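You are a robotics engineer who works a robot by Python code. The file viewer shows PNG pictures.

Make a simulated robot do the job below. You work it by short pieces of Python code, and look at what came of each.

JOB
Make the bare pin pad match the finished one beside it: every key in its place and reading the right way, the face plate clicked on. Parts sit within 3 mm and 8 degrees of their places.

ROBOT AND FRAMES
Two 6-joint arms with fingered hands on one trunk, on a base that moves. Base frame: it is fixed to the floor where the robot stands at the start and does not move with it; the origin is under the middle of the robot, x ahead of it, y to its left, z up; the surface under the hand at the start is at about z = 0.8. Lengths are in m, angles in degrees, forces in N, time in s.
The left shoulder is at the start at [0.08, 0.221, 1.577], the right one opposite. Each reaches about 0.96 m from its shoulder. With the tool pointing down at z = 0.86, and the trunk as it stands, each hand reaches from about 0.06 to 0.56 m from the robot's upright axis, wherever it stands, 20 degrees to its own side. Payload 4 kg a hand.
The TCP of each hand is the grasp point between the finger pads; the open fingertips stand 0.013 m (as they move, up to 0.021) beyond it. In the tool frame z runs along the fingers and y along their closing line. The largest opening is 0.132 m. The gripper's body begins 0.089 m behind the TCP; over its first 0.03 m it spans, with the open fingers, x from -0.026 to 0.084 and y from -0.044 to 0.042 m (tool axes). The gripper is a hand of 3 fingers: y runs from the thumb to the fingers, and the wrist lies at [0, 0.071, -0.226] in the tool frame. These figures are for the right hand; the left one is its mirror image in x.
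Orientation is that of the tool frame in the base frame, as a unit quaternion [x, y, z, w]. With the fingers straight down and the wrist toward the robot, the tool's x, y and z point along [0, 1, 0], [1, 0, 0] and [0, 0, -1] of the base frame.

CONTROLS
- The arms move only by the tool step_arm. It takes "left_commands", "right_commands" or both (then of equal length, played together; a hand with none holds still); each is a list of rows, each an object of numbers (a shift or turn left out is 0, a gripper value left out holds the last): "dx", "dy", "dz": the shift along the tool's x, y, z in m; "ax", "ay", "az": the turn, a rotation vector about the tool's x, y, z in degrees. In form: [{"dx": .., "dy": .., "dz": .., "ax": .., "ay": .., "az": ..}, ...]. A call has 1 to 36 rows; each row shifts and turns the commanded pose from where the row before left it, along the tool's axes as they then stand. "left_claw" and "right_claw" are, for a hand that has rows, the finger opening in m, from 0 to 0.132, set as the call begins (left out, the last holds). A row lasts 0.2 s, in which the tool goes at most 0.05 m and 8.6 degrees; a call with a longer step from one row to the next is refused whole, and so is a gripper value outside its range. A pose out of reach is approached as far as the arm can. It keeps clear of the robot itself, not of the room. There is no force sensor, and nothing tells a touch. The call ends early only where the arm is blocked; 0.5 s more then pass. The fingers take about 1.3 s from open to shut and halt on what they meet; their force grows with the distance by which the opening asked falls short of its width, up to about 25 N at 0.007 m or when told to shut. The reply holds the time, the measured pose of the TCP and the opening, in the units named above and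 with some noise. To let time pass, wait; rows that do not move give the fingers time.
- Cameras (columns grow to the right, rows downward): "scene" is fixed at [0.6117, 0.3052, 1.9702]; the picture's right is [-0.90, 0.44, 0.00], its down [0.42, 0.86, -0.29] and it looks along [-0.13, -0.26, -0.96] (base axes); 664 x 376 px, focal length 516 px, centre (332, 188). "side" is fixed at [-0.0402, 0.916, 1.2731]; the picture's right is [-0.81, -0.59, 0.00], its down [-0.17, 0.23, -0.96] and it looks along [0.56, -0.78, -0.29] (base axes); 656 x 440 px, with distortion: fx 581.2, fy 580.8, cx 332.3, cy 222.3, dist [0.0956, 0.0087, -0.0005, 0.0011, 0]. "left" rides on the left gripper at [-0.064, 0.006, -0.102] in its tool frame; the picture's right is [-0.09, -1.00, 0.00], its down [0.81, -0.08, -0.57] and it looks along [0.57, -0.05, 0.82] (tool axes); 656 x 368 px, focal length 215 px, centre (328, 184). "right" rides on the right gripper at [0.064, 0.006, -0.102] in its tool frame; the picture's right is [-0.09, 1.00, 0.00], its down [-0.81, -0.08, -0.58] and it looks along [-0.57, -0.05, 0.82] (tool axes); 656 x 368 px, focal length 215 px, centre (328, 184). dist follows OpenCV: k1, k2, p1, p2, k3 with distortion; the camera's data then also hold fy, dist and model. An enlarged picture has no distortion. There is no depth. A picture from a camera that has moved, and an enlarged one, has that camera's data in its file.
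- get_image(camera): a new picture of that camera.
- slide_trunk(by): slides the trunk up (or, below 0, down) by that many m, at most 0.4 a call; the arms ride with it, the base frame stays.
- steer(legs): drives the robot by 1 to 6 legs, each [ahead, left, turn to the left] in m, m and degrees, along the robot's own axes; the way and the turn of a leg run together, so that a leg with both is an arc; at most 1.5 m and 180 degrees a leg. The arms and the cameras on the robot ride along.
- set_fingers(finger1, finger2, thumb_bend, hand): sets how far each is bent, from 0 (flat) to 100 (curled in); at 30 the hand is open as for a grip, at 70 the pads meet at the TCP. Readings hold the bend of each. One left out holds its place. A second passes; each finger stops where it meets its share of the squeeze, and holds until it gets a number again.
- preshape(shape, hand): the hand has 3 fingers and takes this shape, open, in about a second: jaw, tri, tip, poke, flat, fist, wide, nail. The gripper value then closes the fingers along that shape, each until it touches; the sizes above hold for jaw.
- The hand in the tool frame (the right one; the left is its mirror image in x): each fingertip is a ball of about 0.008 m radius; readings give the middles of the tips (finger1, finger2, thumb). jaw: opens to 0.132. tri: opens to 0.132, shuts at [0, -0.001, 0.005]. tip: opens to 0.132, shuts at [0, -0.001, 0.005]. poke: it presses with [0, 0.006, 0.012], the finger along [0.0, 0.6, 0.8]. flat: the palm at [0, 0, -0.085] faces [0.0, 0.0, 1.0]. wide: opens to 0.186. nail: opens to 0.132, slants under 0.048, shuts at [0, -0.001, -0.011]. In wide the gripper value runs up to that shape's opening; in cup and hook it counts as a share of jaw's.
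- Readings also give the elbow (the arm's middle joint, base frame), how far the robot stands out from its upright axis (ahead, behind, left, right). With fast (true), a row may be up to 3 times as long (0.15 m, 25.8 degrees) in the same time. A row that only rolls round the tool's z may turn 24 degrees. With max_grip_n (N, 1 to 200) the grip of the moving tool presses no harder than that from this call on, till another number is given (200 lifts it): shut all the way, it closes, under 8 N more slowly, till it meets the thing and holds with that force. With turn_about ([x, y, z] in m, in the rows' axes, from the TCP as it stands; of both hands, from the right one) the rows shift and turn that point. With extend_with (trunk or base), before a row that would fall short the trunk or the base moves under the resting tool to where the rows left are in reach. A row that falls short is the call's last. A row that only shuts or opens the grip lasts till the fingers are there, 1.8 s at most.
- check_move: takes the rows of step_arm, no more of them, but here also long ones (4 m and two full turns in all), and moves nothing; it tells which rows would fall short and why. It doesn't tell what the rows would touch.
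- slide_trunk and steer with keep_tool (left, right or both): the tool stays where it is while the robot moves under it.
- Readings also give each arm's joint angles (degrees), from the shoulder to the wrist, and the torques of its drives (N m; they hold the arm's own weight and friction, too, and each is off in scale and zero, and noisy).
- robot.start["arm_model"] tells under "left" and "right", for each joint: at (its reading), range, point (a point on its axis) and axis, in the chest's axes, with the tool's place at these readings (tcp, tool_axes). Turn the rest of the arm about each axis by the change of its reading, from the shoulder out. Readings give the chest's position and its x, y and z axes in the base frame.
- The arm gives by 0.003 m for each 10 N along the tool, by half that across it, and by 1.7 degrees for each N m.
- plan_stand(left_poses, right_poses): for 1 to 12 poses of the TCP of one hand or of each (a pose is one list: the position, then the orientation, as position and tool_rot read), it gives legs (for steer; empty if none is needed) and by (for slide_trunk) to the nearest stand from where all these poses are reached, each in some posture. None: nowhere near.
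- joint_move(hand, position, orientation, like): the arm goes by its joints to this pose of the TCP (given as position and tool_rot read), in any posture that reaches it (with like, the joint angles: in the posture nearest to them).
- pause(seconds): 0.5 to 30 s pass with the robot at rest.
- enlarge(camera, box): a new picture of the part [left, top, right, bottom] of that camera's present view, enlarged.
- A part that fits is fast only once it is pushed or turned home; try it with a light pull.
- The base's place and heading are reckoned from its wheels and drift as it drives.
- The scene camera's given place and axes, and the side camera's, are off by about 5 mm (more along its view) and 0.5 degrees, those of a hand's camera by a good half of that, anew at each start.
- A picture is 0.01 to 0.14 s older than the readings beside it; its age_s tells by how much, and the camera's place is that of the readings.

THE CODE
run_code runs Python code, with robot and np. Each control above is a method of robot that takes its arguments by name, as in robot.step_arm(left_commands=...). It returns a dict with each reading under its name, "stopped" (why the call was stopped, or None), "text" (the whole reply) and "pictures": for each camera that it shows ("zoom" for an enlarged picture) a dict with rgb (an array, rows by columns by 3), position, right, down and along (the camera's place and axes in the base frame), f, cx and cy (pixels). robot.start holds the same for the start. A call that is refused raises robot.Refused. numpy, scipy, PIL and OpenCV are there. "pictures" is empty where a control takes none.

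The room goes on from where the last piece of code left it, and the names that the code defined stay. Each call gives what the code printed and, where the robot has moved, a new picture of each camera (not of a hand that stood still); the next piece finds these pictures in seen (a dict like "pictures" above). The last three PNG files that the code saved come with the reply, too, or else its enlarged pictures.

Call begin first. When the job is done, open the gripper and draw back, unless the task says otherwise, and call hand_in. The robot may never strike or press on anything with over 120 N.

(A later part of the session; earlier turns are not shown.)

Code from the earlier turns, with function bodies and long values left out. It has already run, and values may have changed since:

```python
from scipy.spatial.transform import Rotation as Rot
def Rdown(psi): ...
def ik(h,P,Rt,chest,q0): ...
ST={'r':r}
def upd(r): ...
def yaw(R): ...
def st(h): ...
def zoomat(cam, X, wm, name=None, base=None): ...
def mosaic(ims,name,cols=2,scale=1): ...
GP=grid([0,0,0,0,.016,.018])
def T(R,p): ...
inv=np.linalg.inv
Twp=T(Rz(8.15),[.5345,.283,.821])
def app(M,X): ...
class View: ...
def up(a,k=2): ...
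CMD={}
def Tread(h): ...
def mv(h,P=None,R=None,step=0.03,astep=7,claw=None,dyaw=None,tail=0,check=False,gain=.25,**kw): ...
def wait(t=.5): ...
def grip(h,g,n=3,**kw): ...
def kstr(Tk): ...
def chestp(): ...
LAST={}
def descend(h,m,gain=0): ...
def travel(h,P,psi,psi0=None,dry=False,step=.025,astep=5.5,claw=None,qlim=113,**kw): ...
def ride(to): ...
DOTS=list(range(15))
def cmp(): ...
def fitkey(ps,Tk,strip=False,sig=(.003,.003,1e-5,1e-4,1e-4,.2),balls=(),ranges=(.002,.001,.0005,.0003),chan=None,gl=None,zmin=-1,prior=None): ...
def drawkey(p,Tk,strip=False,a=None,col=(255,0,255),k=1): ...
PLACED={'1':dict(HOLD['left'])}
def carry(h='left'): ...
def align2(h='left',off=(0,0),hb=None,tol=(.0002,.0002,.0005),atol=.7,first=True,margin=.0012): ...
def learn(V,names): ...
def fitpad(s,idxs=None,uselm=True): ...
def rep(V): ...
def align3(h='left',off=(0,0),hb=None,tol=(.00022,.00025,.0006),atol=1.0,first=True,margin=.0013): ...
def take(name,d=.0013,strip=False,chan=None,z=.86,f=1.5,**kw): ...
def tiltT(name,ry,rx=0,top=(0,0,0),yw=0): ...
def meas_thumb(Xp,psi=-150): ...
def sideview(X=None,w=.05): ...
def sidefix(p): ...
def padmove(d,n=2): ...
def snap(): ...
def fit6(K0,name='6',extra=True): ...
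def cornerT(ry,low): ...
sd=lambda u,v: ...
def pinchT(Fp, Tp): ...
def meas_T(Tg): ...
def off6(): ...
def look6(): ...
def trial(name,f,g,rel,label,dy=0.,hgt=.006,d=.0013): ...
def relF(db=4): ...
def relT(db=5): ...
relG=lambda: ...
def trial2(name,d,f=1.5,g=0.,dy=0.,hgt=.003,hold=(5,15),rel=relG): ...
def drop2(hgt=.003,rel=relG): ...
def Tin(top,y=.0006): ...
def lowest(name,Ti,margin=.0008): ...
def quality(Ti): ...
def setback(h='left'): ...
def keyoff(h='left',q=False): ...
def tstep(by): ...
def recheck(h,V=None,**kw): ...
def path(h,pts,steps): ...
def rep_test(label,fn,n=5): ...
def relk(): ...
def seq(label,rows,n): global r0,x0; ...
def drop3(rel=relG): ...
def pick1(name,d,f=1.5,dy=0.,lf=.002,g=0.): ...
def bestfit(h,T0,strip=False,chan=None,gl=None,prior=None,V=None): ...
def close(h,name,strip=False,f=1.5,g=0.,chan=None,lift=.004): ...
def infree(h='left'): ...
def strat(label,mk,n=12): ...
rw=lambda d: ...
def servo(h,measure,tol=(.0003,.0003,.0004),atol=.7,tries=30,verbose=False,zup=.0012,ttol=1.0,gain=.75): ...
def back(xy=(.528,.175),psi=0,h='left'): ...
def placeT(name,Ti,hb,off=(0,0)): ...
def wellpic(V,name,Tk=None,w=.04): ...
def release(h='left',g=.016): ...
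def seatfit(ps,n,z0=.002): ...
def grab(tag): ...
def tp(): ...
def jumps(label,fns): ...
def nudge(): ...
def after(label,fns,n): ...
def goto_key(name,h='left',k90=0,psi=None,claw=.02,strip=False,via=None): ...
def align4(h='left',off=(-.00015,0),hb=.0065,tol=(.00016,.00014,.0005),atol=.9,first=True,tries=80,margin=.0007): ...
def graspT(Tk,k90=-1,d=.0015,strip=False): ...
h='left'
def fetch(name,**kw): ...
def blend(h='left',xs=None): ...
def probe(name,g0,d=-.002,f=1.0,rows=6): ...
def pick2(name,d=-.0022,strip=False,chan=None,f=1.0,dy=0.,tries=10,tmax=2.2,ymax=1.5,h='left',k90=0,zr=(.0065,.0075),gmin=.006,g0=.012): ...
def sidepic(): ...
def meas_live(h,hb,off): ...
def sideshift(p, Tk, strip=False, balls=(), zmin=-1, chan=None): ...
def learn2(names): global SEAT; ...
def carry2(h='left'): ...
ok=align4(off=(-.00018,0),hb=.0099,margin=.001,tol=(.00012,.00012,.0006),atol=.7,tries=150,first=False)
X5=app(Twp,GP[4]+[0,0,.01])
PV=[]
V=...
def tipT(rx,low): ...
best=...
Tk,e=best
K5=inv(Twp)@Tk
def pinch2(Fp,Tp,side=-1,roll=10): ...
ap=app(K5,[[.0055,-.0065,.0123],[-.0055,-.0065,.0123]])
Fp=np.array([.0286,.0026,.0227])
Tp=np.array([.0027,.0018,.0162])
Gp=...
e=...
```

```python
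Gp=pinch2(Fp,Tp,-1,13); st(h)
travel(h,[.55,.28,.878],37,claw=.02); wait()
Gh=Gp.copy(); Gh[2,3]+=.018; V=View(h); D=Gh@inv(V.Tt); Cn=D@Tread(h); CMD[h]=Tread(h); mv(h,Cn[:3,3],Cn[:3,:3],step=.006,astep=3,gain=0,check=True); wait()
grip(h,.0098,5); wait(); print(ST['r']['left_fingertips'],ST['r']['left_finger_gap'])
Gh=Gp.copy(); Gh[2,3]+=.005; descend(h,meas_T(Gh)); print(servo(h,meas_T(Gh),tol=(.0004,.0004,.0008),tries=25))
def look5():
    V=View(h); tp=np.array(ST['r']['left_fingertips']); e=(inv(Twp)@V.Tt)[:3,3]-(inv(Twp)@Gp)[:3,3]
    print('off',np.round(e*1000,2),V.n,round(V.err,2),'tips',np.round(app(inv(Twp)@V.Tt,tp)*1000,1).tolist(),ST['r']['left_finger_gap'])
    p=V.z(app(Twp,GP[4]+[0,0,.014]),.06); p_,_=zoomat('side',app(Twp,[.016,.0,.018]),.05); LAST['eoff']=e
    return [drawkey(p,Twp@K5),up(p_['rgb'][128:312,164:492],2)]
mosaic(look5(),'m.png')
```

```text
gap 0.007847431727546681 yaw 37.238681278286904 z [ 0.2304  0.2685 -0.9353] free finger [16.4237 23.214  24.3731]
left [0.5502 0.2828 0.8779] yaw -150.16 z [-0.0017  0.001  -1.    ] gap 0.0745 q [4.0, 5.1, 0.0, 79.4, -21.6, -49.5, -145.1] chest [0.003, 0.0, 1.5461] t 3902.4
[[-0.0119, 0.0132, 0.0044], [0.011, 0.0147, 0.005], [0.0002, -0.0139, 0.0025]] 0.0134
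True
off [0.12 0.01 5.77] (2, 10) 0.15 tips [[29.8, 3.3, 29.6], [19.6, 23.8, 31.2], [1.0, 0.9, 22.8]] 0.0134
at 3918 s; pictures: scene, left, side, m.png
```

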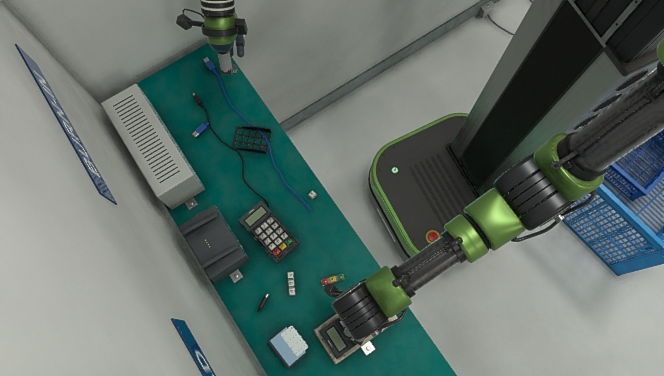

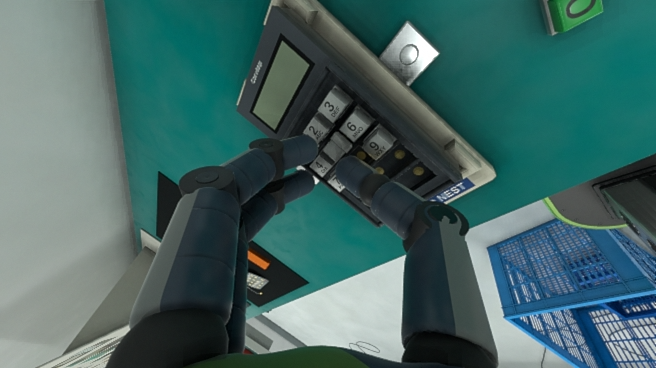

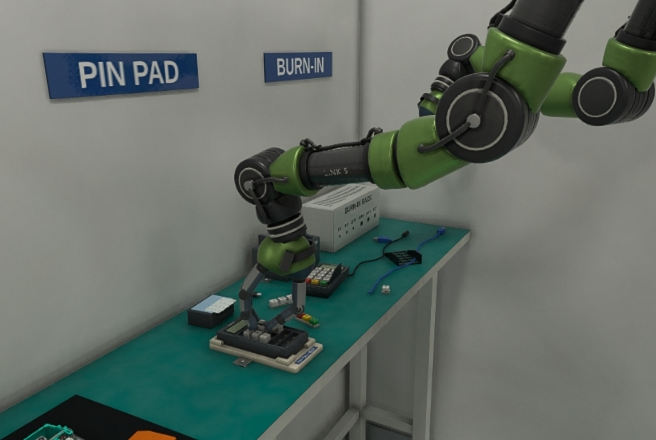

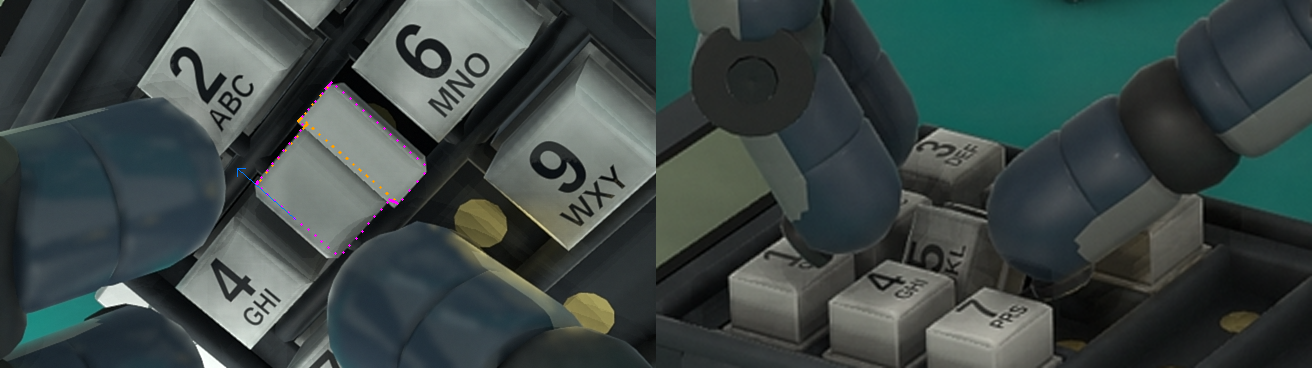

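```python
grip(h,.018,3,max_grip_n=2.5); grip(h,.0098,5); wait(); print(ST['r']['left_fingertips'],ST['r']['left_finger_gap'])
Gh=Gp.copy(); Gh[2,3]+=.0022; print(servo(h,meas_T(Gh),tol=(.0004,.0004,.0005),tries=25)); ims=look5()
e=LAST['eoff']; CMD[h]=Tread(h); padmove([-.5*e[0],-.5*e[1],-e[2]],1); ims+=look5(); mosaic(ims,'m.png')
```

```text
[[-0.0118, 0.0137, 0.0051], [0.0117, 0.0125, 0.005], [0.0001, -0.0137, 0.004]] 0.0094
True
off [0.19 0.37 1.98] (2, 8) 0.12 tips [[30.4, 4.1, 25.4], [17.5, 23.7, 26.7], [1.7, 1.6, 17.6]] 0.0094
off [ 0.23 -0.14  1.14] (1, 7) 0.11 tips [[29.8, 3.1, 24.1], [17.6, 23.2, 26.0], [1.2, 0.8, 16.9]] 0.0111
at 3924 s; pictures: scene, left, side, m.png
```

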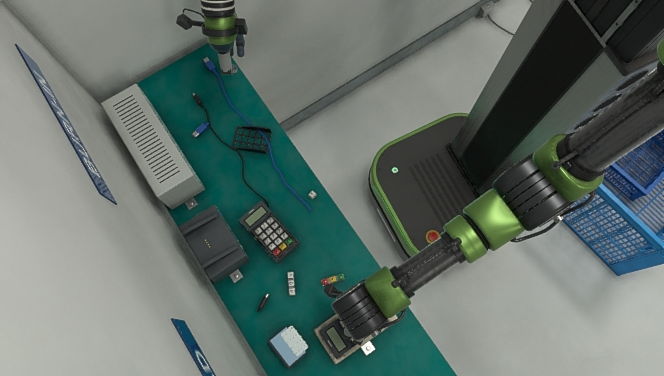

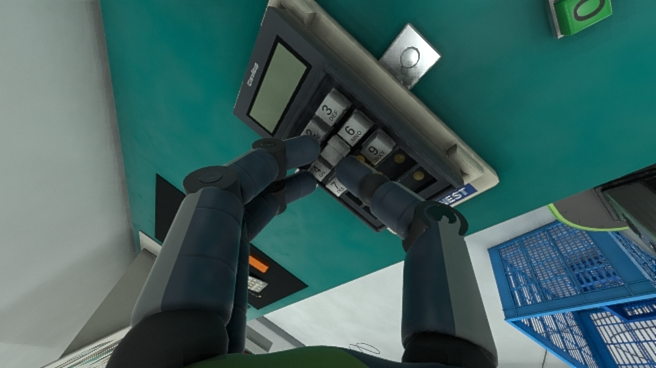

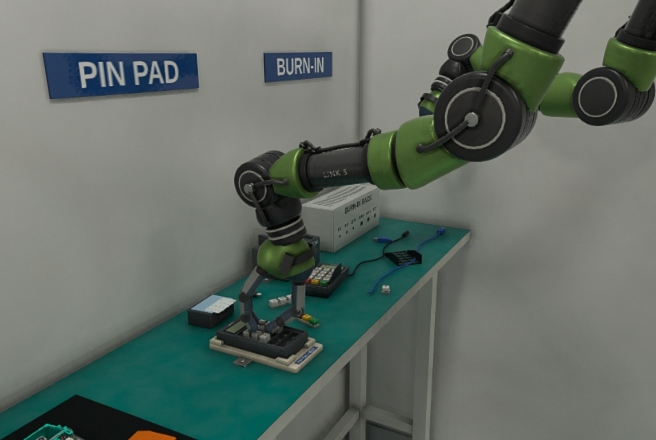

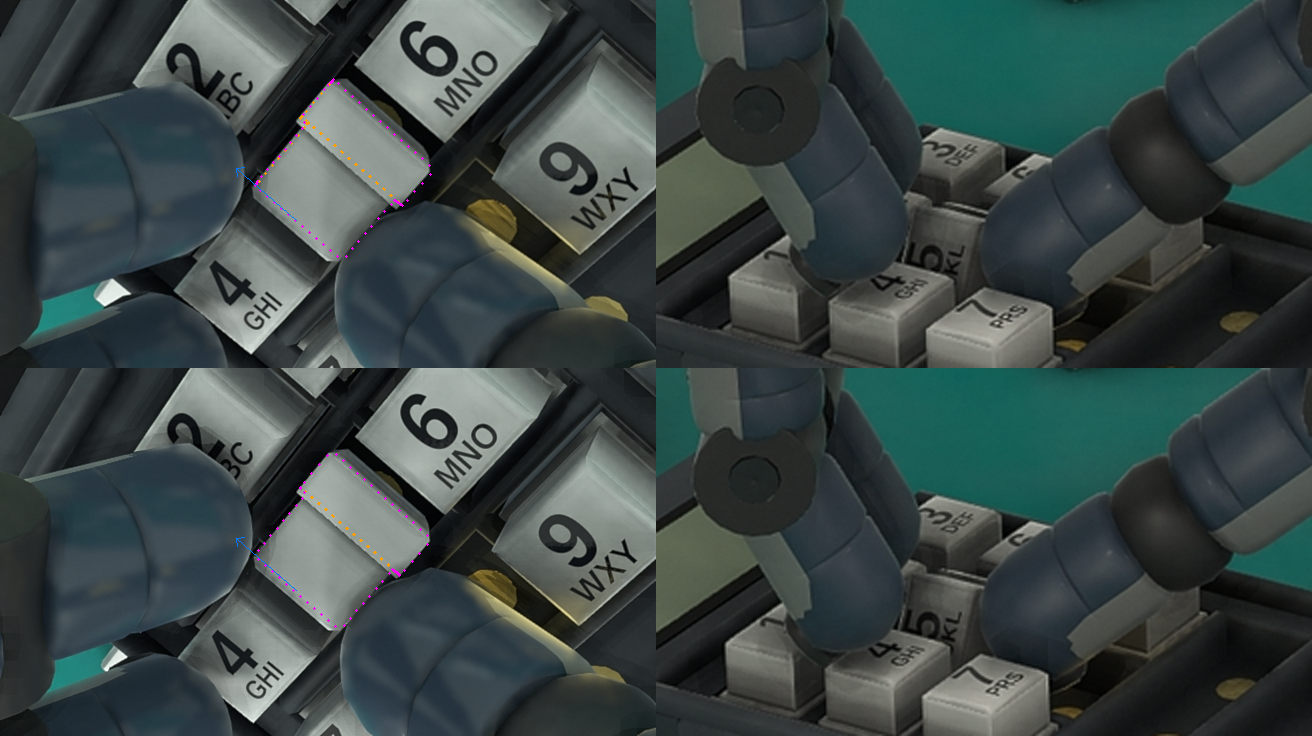

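```python
CMD[h]=Tread(h); padmove([0,0,.005],2)
Fp=np.array([.0284,.0026,.0225]); Tp=np.array([.0027,.0020,.0175]); Gp=pinch2(Fp,Tp,-1,11)
grip(h,.018,3); grip(h,.0095,5); wait()
Gh=Gp.copy(); Gh[2,3]+=.004; descend(h,meas_T(Gh)); Gh[2,3]-=.002; print(servo(h,meas_T(Gh),tol=(.0003,.0003,.0005),tries=40)); ims=look5()
e=LAST['eoff']; CMD[h]=Tread(h); padmove([-.5*e[0],-.5*e[1],-e[2]],1); ims+=look5(); mosaic(ims,'m.png')
```

```text
gap 0.007256181973832248 yaw 37.08735588532885 z [ 0.1902  0.2251 -0.9556] free finger [16.4196 23.3425 23.9902]
True
off [ 0.03 -0.22  2.01] (2, 8) 0.18 tips [[29.6, 2.9, 25.7], [18.0, 22.9, 27.0], [0.7, 1.1, 18.4]] 0.0103
off [ 0.18 -0.07  1.51] (1, 8) 0.07 tips [[28.6, 1.9, 25.1], [18.2, 23.1, 26.5], [0.9, 1.3, 17.8]] 0.0098
at 3944 s; pictures: scene, left, side, m.png
```

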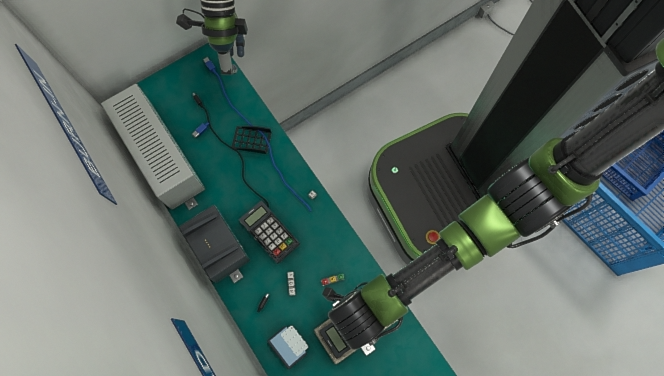

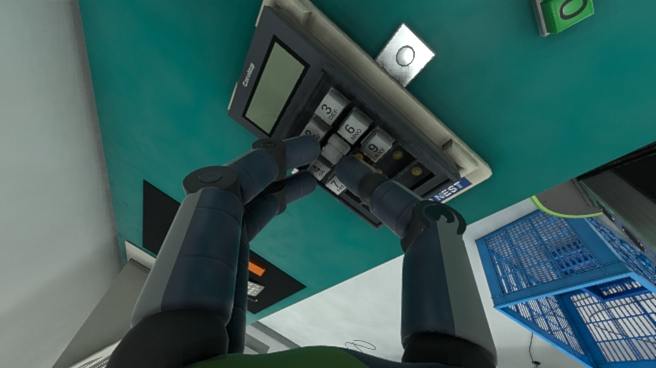

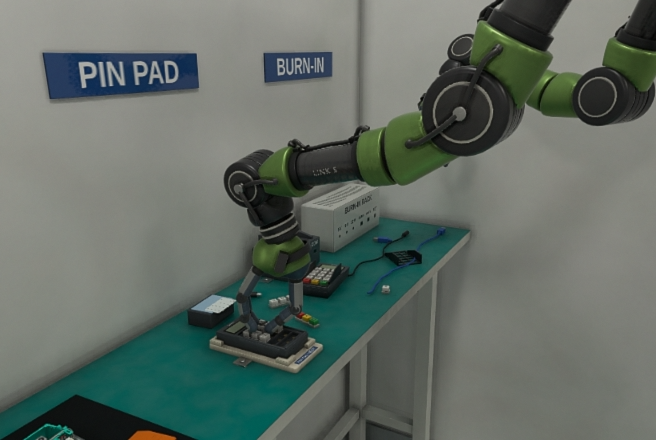

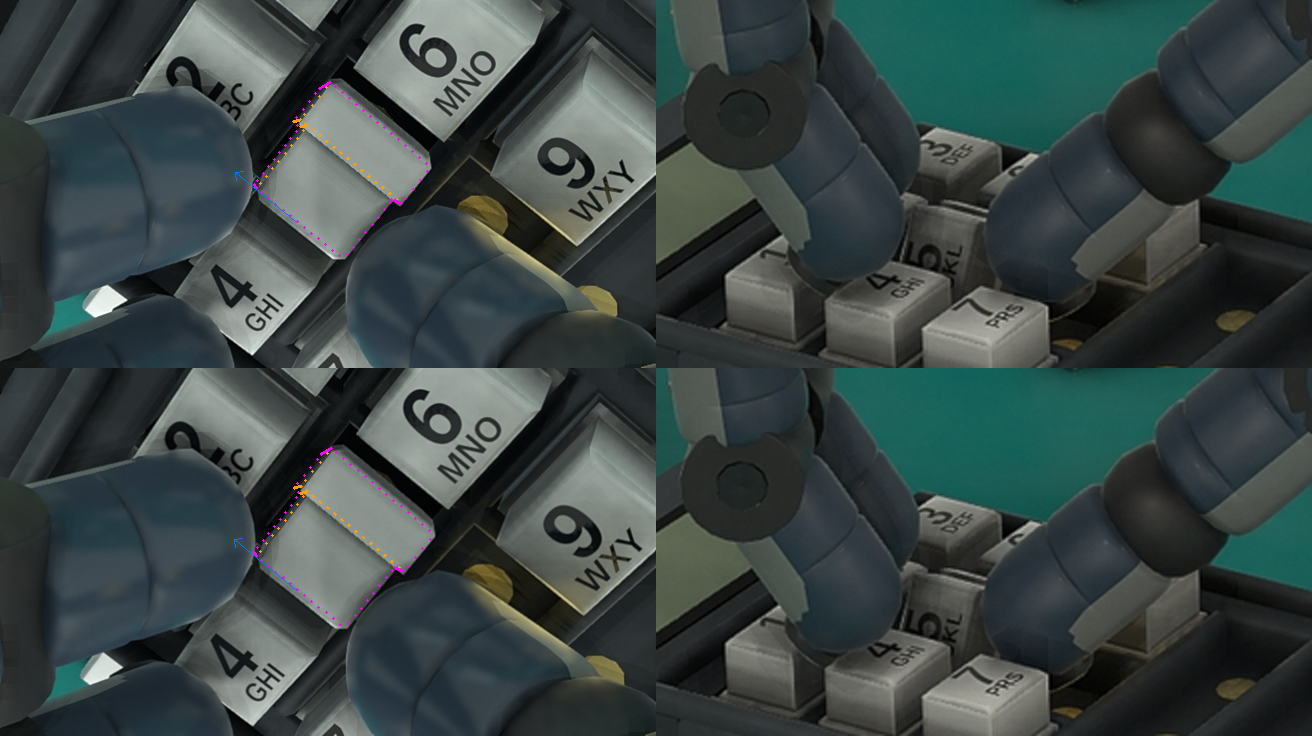

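```python
CMD[h]=Tread(h); padmove([0,0,.012],3); C=CMD[h]; mv(h,C[:3,3]+[0,0,.01],step=.005,gain=0)
mv(h,[.53,.27,.875],Rdown(45),step=.01,astep=4,gain=0); wait(); st(h)
grip(h,.02,3,max_grip_n=200); ims=[]
for s in('jaw','tri','nail','tip'):
    upd(robot.preshape(shape=s,hand='left')); grip(h,.009,9); wait(); print(s,ST['r']['left_fingertips'],ST['r']['left_finger_gap'],ST['r']['left_bend'])
    p_,_=zoomat('side',Tread(h)[:3,3]+[0,0,.02],.05); ims.append(p_['rgb'])
mosaic(ims,'m.png')
```

```text
left [0.5301 0.2721 0.8737] yaw 44.72 z [-0.0045 -0.0003 -1.    ] gap 0.0089 q [11.4, 23.4, 0.0, 53.2, 22.2, -110.3, 34.9] chest [0.0037, -0.0005, 1.5454] t 3949.1
jaw [[-0.0123, 0.0121, 0.0057], [0.0119, 0.012, 0.0044], [-0.0004, -0.013, 0.0037]] 0.0077 [67.0, 67.0, 68.0]
tri [[-0.012, 0.0127, 0.0044], [0.0112, 0.0123, 0.0048], [0.0001, -0.0138, 0.0037]] 0.0099 [67.0, 68.0, 67.0]
nail [[-0.012, 0.0117, -0.0109], [0.012, 0.0118, -0.0111], [-0.0001, -0.0144, -0.0119]] 0.0092 [73.0, 73.0, 54.0]
tip [[-0.0124, 0.0112, 0.0056], [0.0115, 0.0121, 0.0053], [-0.0007, -0.0138, 0.0042]] 0.0094 [68.0, 68.0, 67.0]
at 3972 s; pictures: scene, left, side, m.png
```

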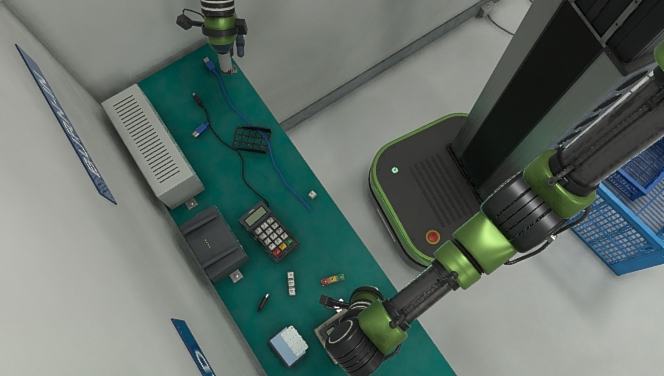

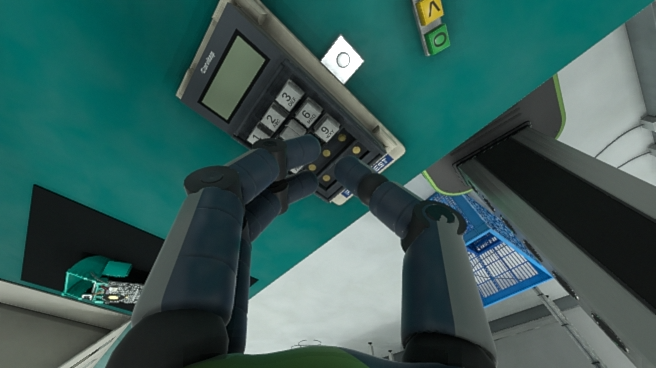

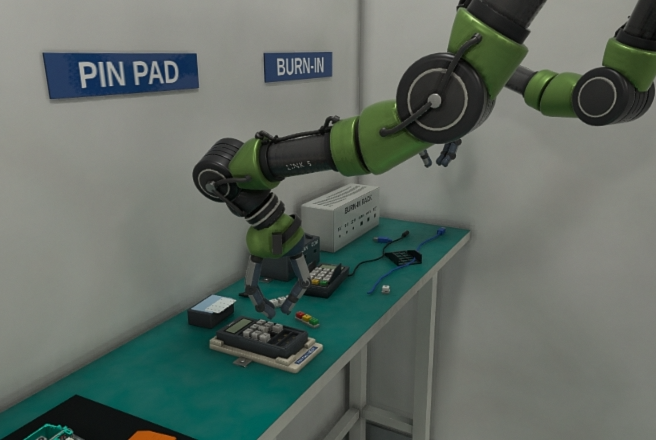

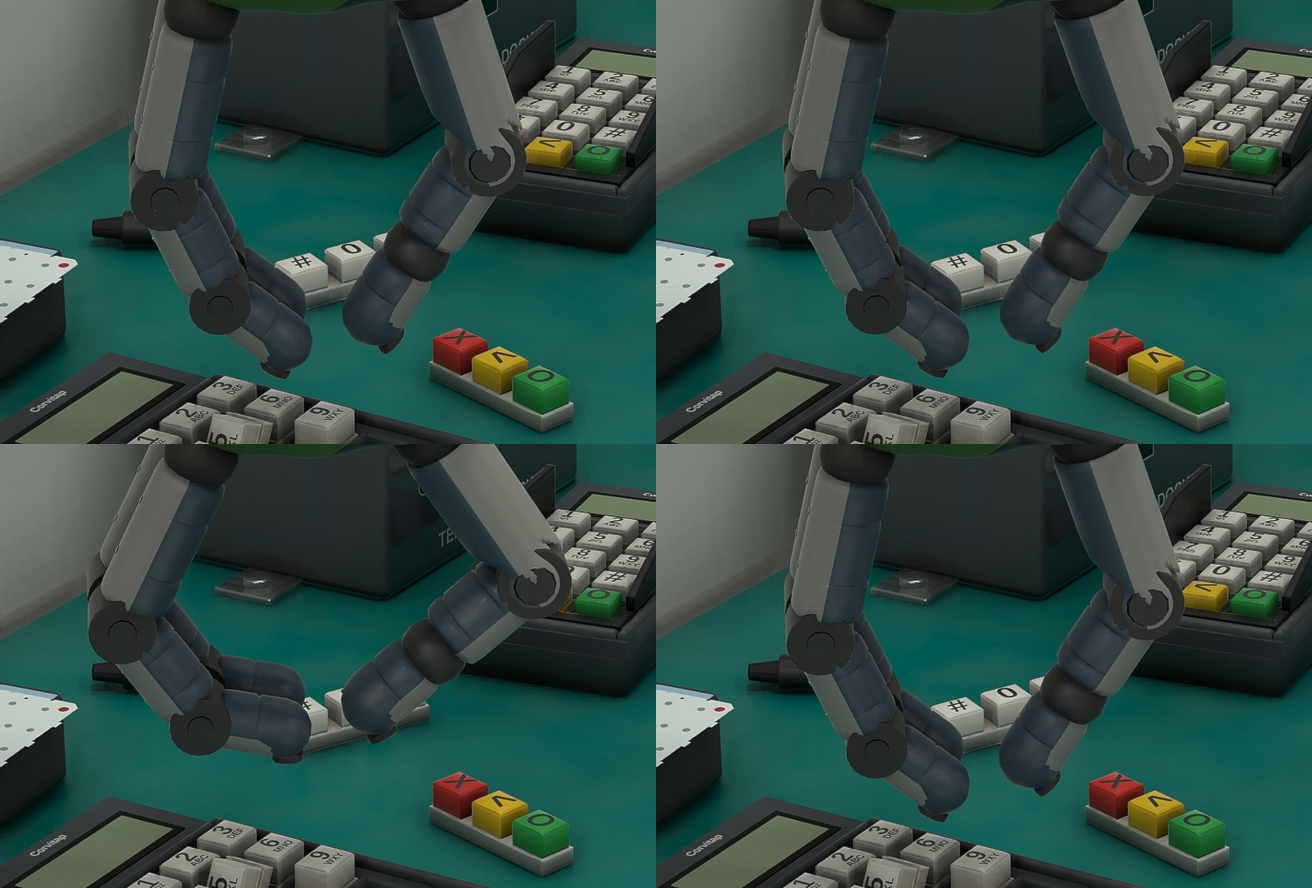

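```python
grip(h,.02,4,max_grip_n=2.5)
Tp=np.array([.0290,.0026,.0219]); Fp=np.array([.0027,.0017,.0162])
for r_ in(-18,18): Gp=pinch2(Fp,Tp,-1,r_)
G0=pinch2(Fp,Tp,-1,0)
for r_ in(-18,18):
    G_=pinch2(Fp,Tp,-1,r_)
    if app(inv(Twp)@G_,[.012,.012,.005])[2]>.02: Gp=G_; ROLL=r_
print(ROLL,'camera',app(Gp,[[-.084,0,-.1],[-.064,0,-.085]]),'finger knuckles',app(inv(Twp)@Gp,np.array([[-.012,.031,-.011],[-.012,.052,-.042]]))*1000)
for cz in(1.50,1.52,1.545):
    q,e=ik(h,Gp[:3,3],Gp[:3,:3],np.r_[chestp()[:2],cz],[5,10,0,80,-20,-50,-140]); print(cz,np.round(q),round(e,4))
```

```text
gap 0.008082981542990062 yaw -142.8645096070814 z [ 0.1081  0.333  -0.9367] free finger [ 15.3265 -18.1867  11.6073]
gap 0.008082981542990062 yaw -145.43425121548955 z [ 0.2165 -0.2751 -0.9367] free finger [ 12.5261 -18.5283  24.5824]
gap 0.008082981542990062 yaw -143.0457262729723 z [ 0.1725  0.0308 -0.9845] free finger [ 13.9663 -19.4081  18.0758]
gap 0.008082981542990062 yaw -142.8645096070814 z [ 0.1081  0.333  -0.9367] free finger [ 15.3265 -18.1867  11.6073]
gap 0.008082981542990062 yaw -145.43425121548955 z [ 0.2165 -0.2751 -0.9367] free finger [ 12.5261 -18.5283  24.5824]
18 camera [[0.4861 0.3765 0.9107]
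 [0.4998 0.3568 0.9036]] finger knuckles [[-17.3484  -2.0175  30.7306]
 [-41.5862  -1.9649  59.2706]]
1.5 [  13.    0.    0.   84.    1.  -39. -152.] 0.0
1.52 [  13.    1.    0.   80.    1.  -36. -152.] 0.0
1.545 [  13.    2.    0.   74.    1.  -31. -152.] 0.0
at 3973 s; pictures: scene, left, side
```

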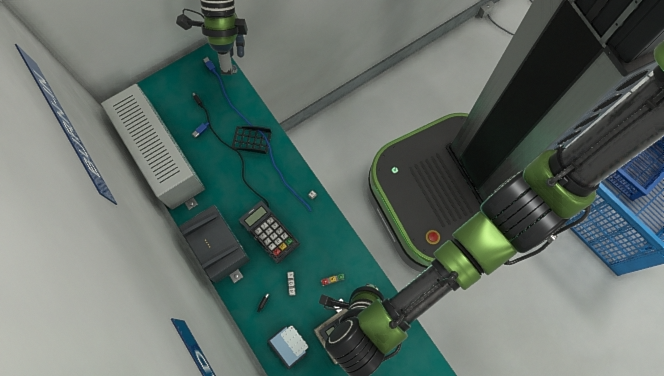

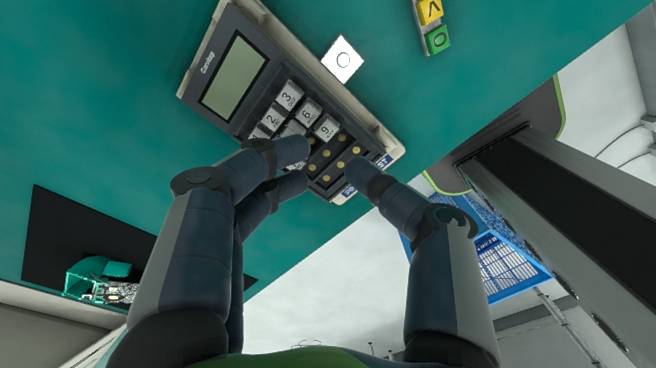

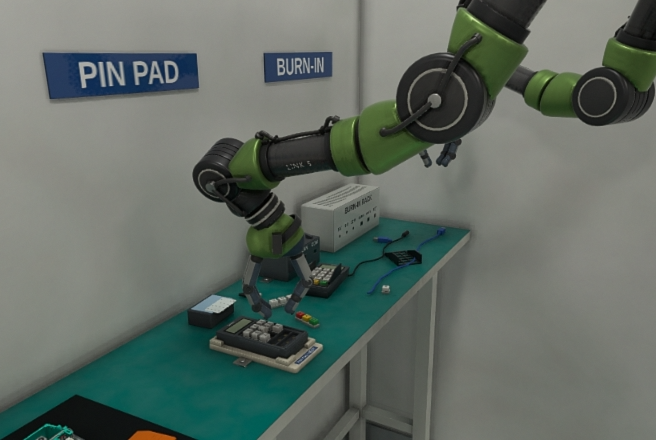

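```python
Gp=pinch2(Fp,Tp,-1,21); CMD[h]=Tread(h)
travel(h,[.545,.28,.878],-145); wait()
Gh=Gp.copy(); Gh[2,3]+=.018; V=View(h); D=Gh@inv(V.Tt); Cn=D@Tread(h); CMD[h]=Tread(h); mv(h,Cn[:3,3],Cn[:3,:3],step=.006,astep=3,gain=0,check=True); wait()
grip(h,.0102,5); wait(); print(ST['r']['left_fingertips'],ST['r']['left_finger_gap'])
Gh=Gp.copy(); Gh[2,3]+=.006; descend(h,meas_T(Gh)); print(servo(h,meas_T(Gh),tol=(.0005,.0005,.0008),tries=25)); ims=look5()
Gh[2,3]-=.004; print(servo(h,meas_T(Gh),tol=(.0003,.0003,.0005),tries=40)); ims+=look5(); mosaic(ims,'m.png')
```

```text
gap 0.008082981542990062 yaw -146.03396155303744 z [ 0.2215 -0.3243 -0.9197] free finger [ 12.2881 -18.1804  25.6253]
[[-0.0122, 0.013, 0.0045], [0.0118, 0.013, 0.0053], [0.0001, -0.0142, 0.004]] 0.0114
True
off [ 0.08 -0.6   5.91] (4, 6) 0.16 tips [[1.6, 1.0, 22.4], [11.1, -19.2, 31.0], [30.8, 2.7, 28.0]] 0.0114
STOPPED: stopped in row 3 (left hand): the arm was blocked; the commanded pose is now the measured one
Traceback (most recent call last):
  File "code187", line 6, in <module>
    Gh[2,3]-=.004; print(servo(h,meas_T(Gh),tol=(.0003,.0003,.0005),tries=40)); ims+=look5(); mosaic(ims,'m.png')
                         ~~~~~^^^^^^^^^^^^^^^^^^^^^^^^^^^^^^^^^^^^^^^^^^^^^^^
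  File "code137", line 15, in servo
    if r['stopped']: raise Exception('servo stopped')
                     ^^^^^^^^^^^^^^^^^^^^^^^^^^^^^^^^
Exception: servo stopped
at 4006 s; pictures: scene, left, side, 12182_zoom.png, 12186_zoom.png, 12187_zoom.png
```

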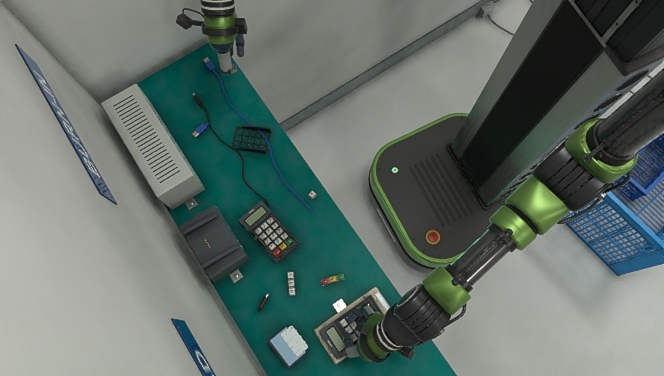

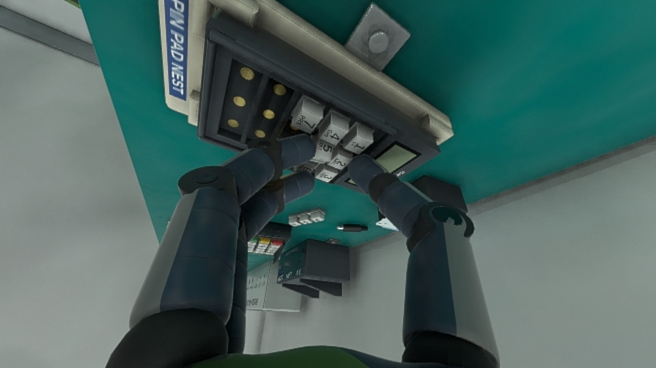

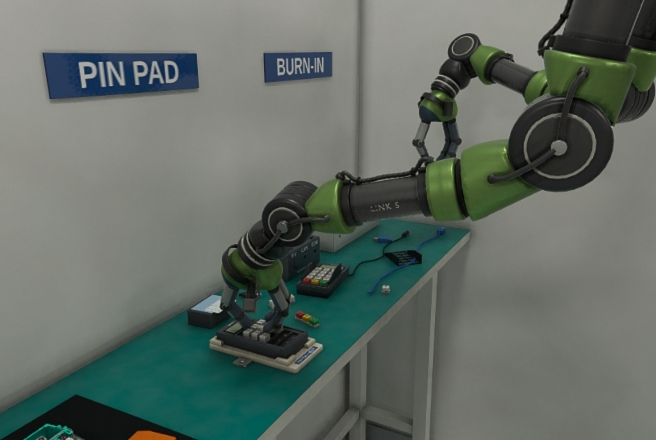

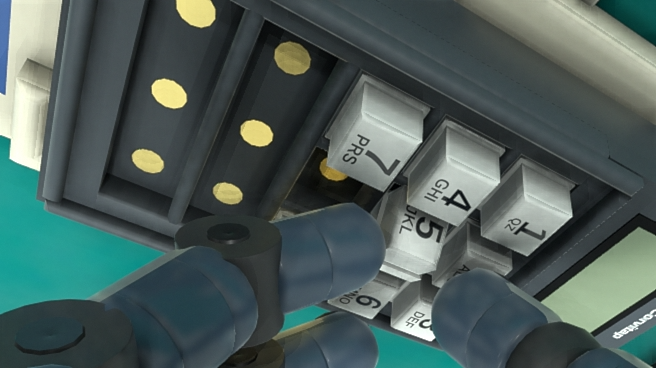

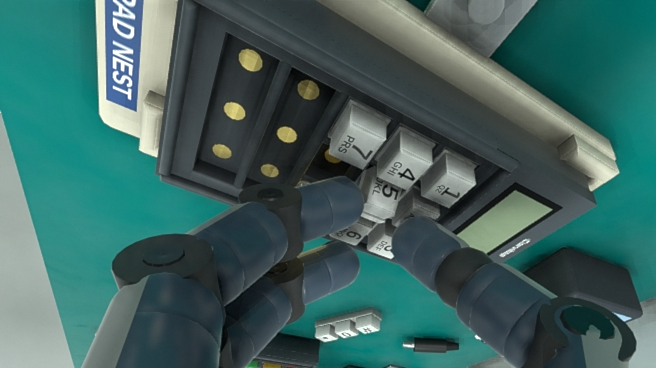

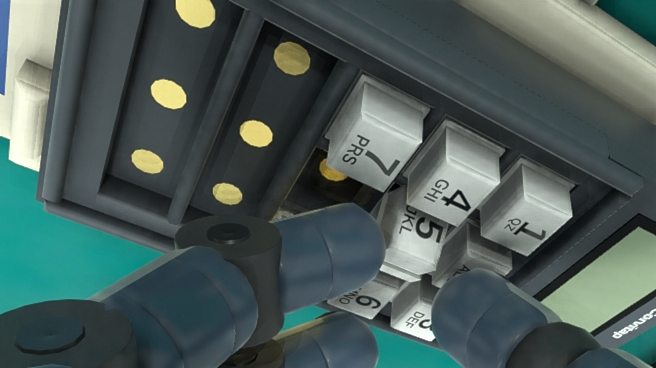

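```python
print(ST['r']['text'][:1500]); print(LAST['tries']); ims2=look5(); mosaic(ims+ims2,'m.png')
```

```text
clock: 4006.4
left_position: [0.5573, 0.2855, 0.8483]
left_tool_rot: [0.864, -0.461, 0.178, 0.096]
left_finger_gap: 0.0125
left_shape: tip
left_bend: [66.0, 66.0, 65.0]
left_fingertips: [[-0.0117, 0.0148, 0.0049], [0.0126, 0.0137, 0.005], [-0.0001, -0.0218, 0.0063]]
left_joint angles: [15.3, 2.8, 0.0, 73.7, 9.3, -31.7, -158.8]
left_joint torques: [0.32, 10.8, -0.26, 6.43, 0.26, 0.8, 0.16]
left_elbow: [0.1344, 0.2381, 1.1731]
right_position: [0.5418, -0.2992, 1.0261]
right_tool_rot: [0.966, -0.259, -0.002, -0.001]
right_finger_gap: 0.0194
right_shape: tip
right_bend: [64.0, 64.0, 64.0]
right_fingertips: [[0.0117, 0.018, 0.0053], [-0.012, 0.0188, 0.0055], [-0.0005, -0.0196, 0.0041]]
right_joint angles: [18.3, 11.2, 0.0, 96.3, 39.3, -96.2, 110.2]
right_joint torques: [-1.41, 15.05, 1.65, 9.58, 0.54, 0.5, -0.1]
right_elbow: [0.1865, -0.254, 1.1843]
trunk travel left (down, up): [-0.798, 0.042]
robot x, y, heading: [-0.0007, 0.0001, -0.0]
stands out: [0.621, 0.29, 0.396, 0.424]
chest position: [0.0034, -0.0003, 1.5461]
chest axes: [[1.0, 0.0001, -0.0019], [-0.0001, 1.0, 0.0003], [0.0019, -0.0003, 1.0]]
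13
off [4.94 1.88 1.57] (4, 7) 0.19 tips [[5.0, 2.0, 17.9], [15.7, -17.6, 27.5], [42.8, 7.8, 21.4]] 0.0125
at 4007 s; pictures: m.png
```

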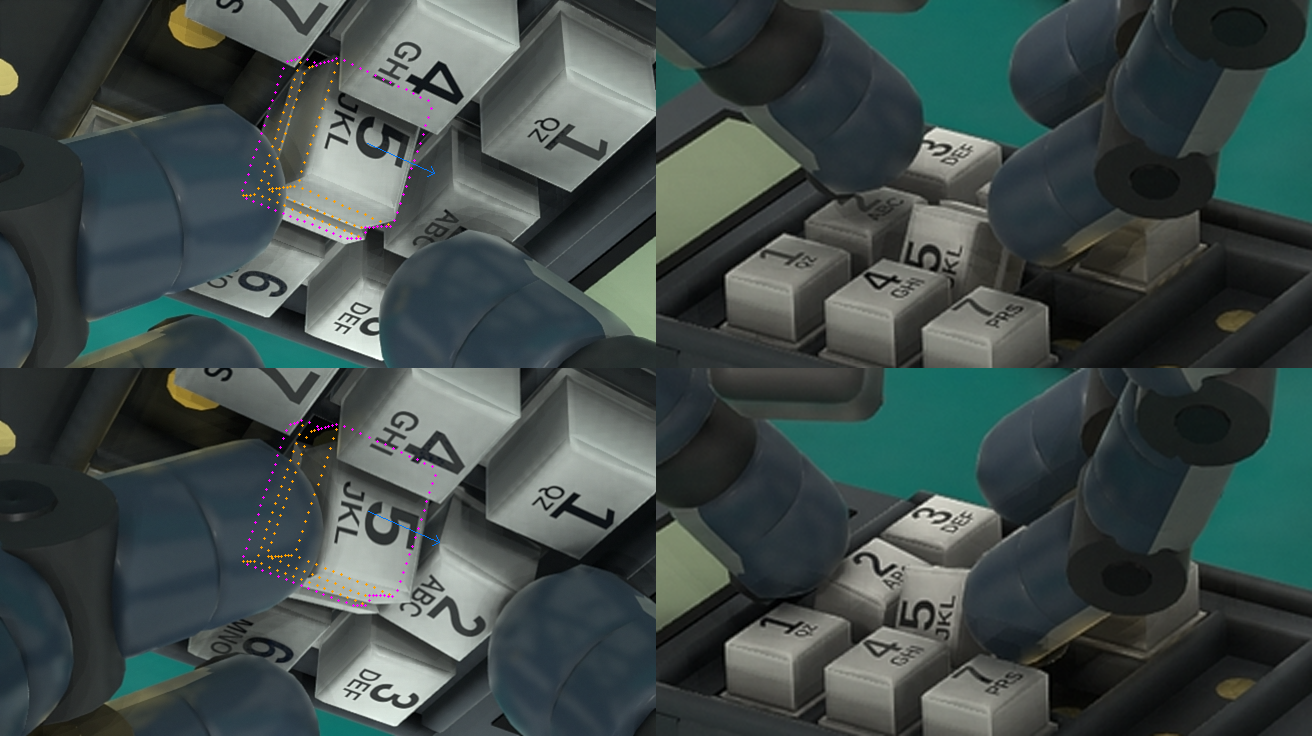

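```python
CMD[h]=Tread(h); padmove([-.001,0,.004],4); CMD[h]=Tread(h); padmove([0,0,.016],6); print(ST['r']['left_fingertips'])
grip(h,.075,7); CMD[h]=Tread(h); mv(h,[.545,.28,.878],Rdown(-145),step=.008,astep=4,gain=0); wait()
PV=[]; X5=app(Twp,[.024,0,.01])
for psi in (-145,-80,8,80):
    if psi!=-145: travel(h,[.55,.285,.878],psi); wait()
    V=View(h); print(V.n,round(V.err,2)); PV.append(V.z(X5,.07))
p_,_=zoomat('side',app(Twp,[.016,.0,.018]),.05)
mosaic([p['rgb'] for p in PV]+[up(p_['rgb'][128:312,164:492],2)],'m.png')
```

```text
[[-0.0126, 0.0139, 0.0049], [0.0126, 0.0137, 0.005], [-0.0005, -0.0148, 0.0037]]
(6, 14) 0.18
(4, 10) 0.18
(7, 16) 0.08
(6, 10) 0.21
at 4027 s; pictures: scene, left, side, m.png
```

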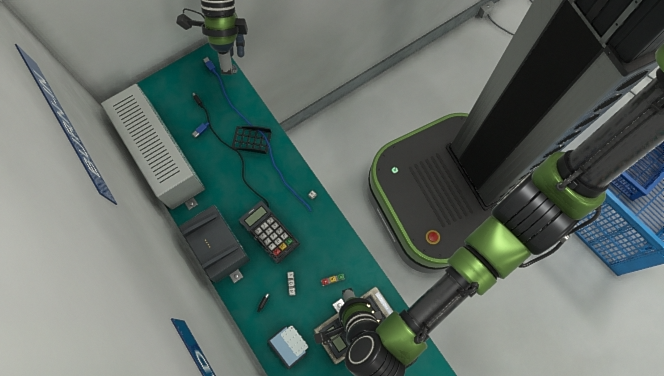

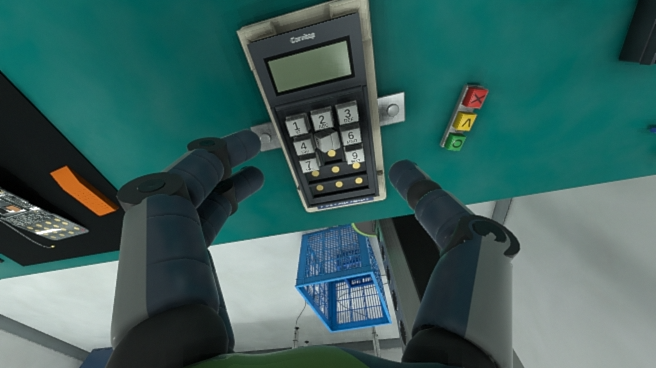

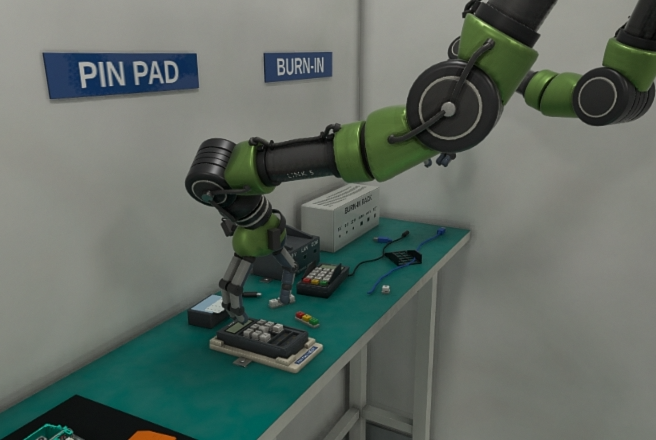

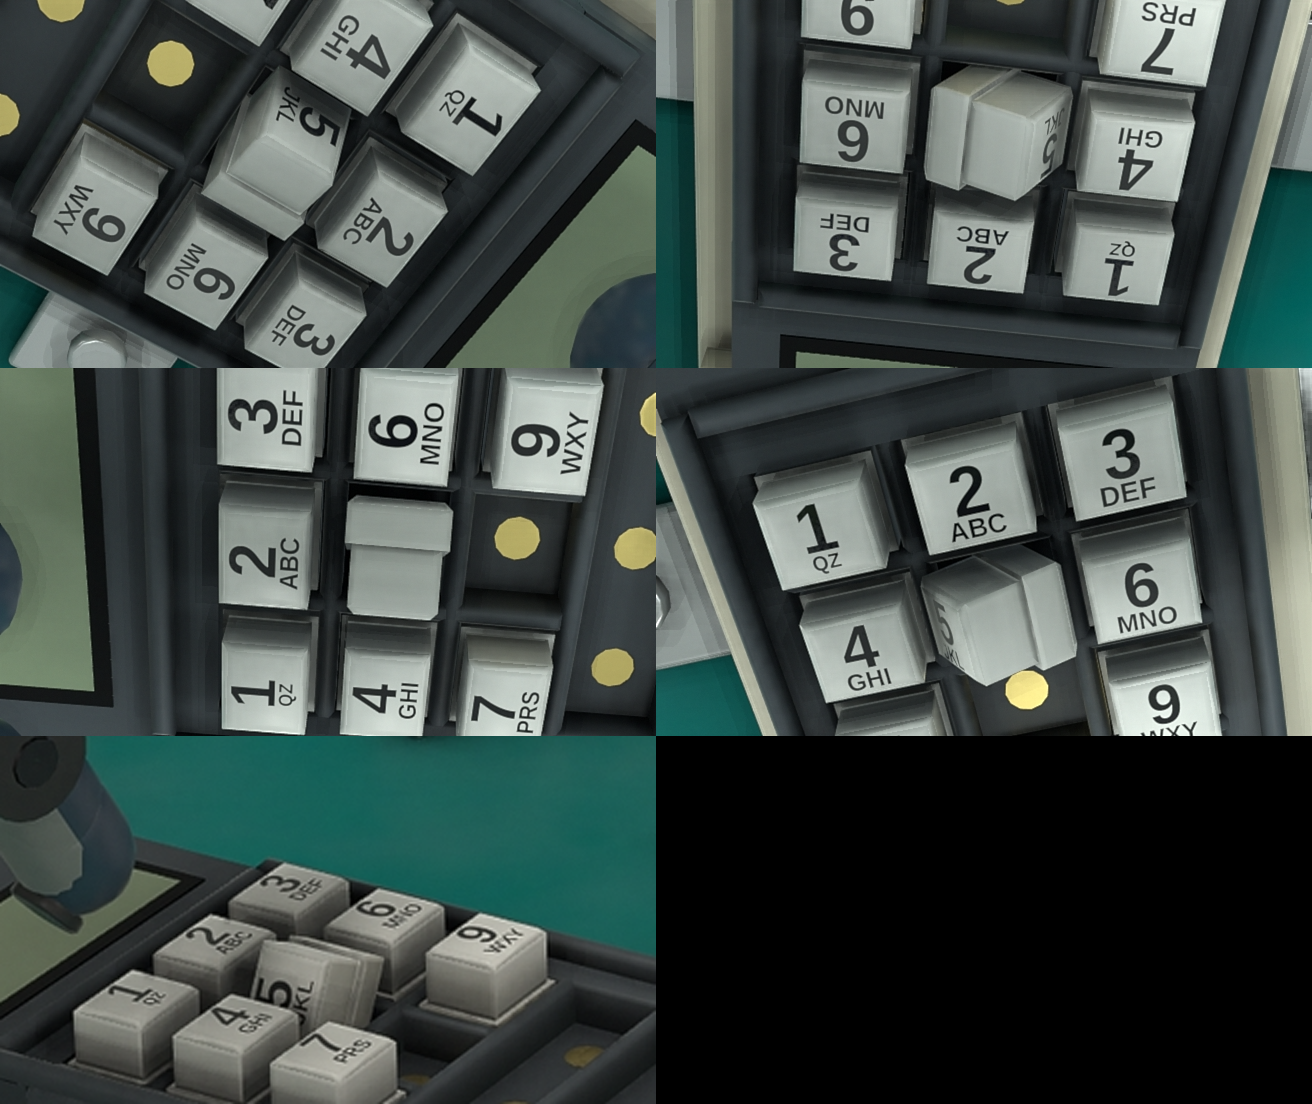

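```python
Tk,e=fitkey(PV,Twp@K5,sig=(.001,.001,.0005,.08,.04,.04),gl=None,zmin=.003,ranges=(.0008,.0005,.0004)); K5=inv(Twp)@Tk; print(kstr(K5),e,np.degrees(np.arctan2(K5[1,2],K5[2,2])))
print(app(K5,[[.0055,-.0065,.0123],[-.0055,-.0065,.0123]])*1000)
def guard(m,lim=.002):
    tp0=np.array(ST['r'][h+'_fingertips']); n=[0]
    def g():
        a,b=m(); n[0]+=1; d=np.abs(np.array(ST['r'][h+'_fingertips'])-tp0).max()
        if d>.0012 or (n[0]>2 and np.linalg.norm(a[:3,3]-b[:3,3])>lim):
            CMD[h]=Tread(h); padmove([0,0,.003],1); raise Exception('touch? tips %.1f err %s'%(d*1000,(a[:3,3]-b[:3,3])*1000))
        return a,b
    return g
Fp=np.array([.0280,.0026,.0238]); Tp=np.array([.0027,.0019,.0173]); Gp=pinch2(Fp,Tp,-1,9)
travel(h,[.55,.28,.878],37,claw=.02); wait()
Gh=Gp.copy(); Gh[2,3]+=.016; V=View(h); D=Gh@inv(V.Tt); Cn=D@Tread(h); CMD[h]=Tread(h); mv(h,Cn[:3,3],Cn[:3,:3],step=.006,astep=3,gain=0,check=True); wait()
grip(h,.009,5,max_grip_n=2.5); wait(); print(ST['r']['left_fingertips'],ST['r']['left_finger_gap'])
Gh=Gp.copy(); Gh[2,3]+=.006; descend(h,meas_T(Gh)); Gh[2,3]-=.0035; print(servo(h,guard(meas_T(Gh),.003),tol=(.0003,.0003,.0006),tries=40)); ims=look5(); mosaic(ims,'m.png')
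```

```text
[16.02 -4.46  6.25] yaw 0.3 tilt [-0.2 50. ] (0.07, 513, 637) 60.77215267408075
[[21.5137  3.1241 17.918 ]
 [10.5139  3.0677 17.9474]]
gap 0.007191162109734823 yaw 38.027613979714836 z [ 0.252   0.2018 -0.9464] free finger [16.0196 23.3957 23.8843]
[[-0.0117, 0.0119, 0.0047], [0.012, 0.0124, 0.0051], [-0.0001, -0.0139, 0.0043]] 0.0109
True
off [ 0.16 -0.03  2.59] (2, 7) 0.08 tips [[30.0, 3.8, 27.6], [17.1, 23.9, 26.8], [1.3, 0.9, 19.0]] 0.0106
at 4043 s; pictures: scene, left, side, m.png
```

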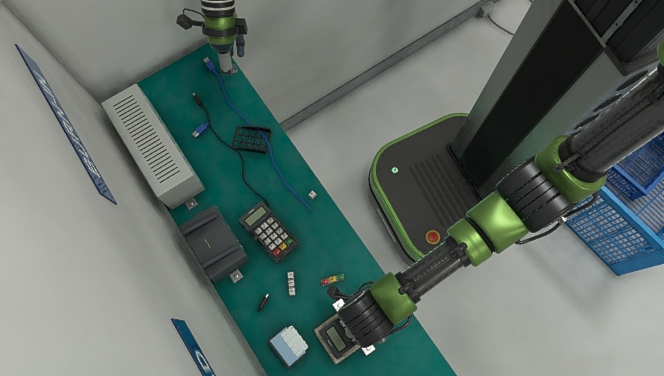

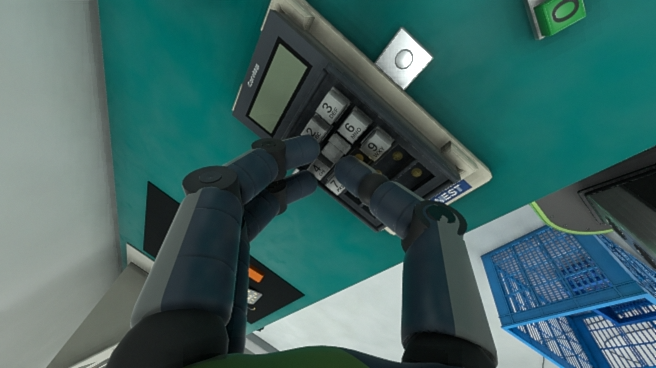

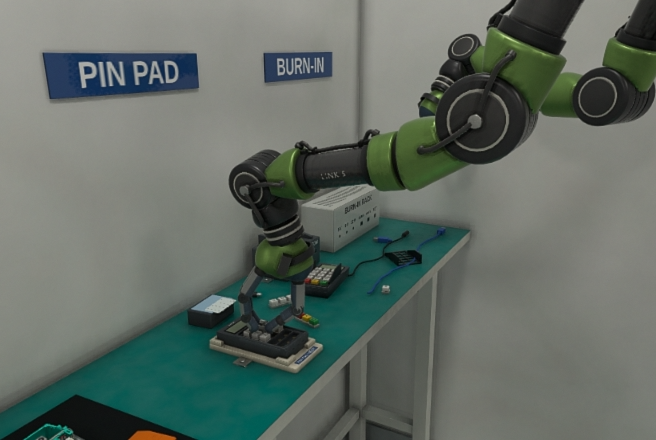

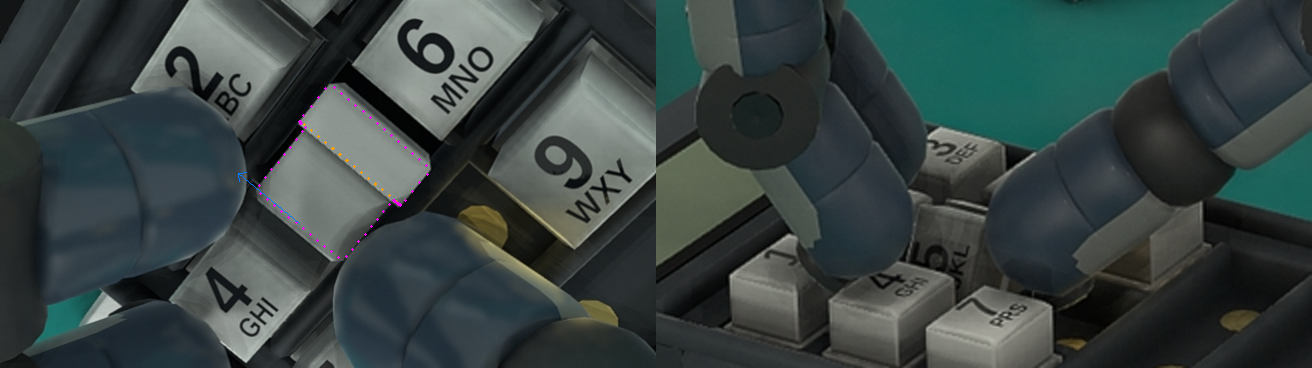

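```python
CMD[h]=Tread(h); padmove([-.0005,.0002,-.0025],2); ims=look5()
e=LAST['eoff']
if e[2]>.0006: CMD[h]=Tread(h); padmove([0,0,-.0008],1); ims=look5()
grip(h,.003,6,max_grip_n=2.5); wait(); ims+=look5()
CMD[h]=Tread(h); padmove([0,0,.003],3); ims+=look5(); mosaic(ims,'m.png')
```

```text
off [-0.02 -0.12 -0.08] (1, 7) 0.09 tips [[29.9, 3.7, 24.9], [16.9, 23.8, 24.1], [1.1, 0.8, 16.3]] 0.0105
off [0.51 0.1  0.53] (2, 8) 0.1 tips [[28.5, 3.2, 24.8], [15.4, 22.8, 24.4], [4.3, 2.6, 19.7]] 0.0078
off [-0.73  0.36  2.09] (1, 8) 0.05 tips [[25.8, 2.0, 24.8], [13.2, 22.7, 25.2], [2.7, 3.3, 20.2]] 0.0054
at 4048 s; pictures: scene, left, side, m.png
```

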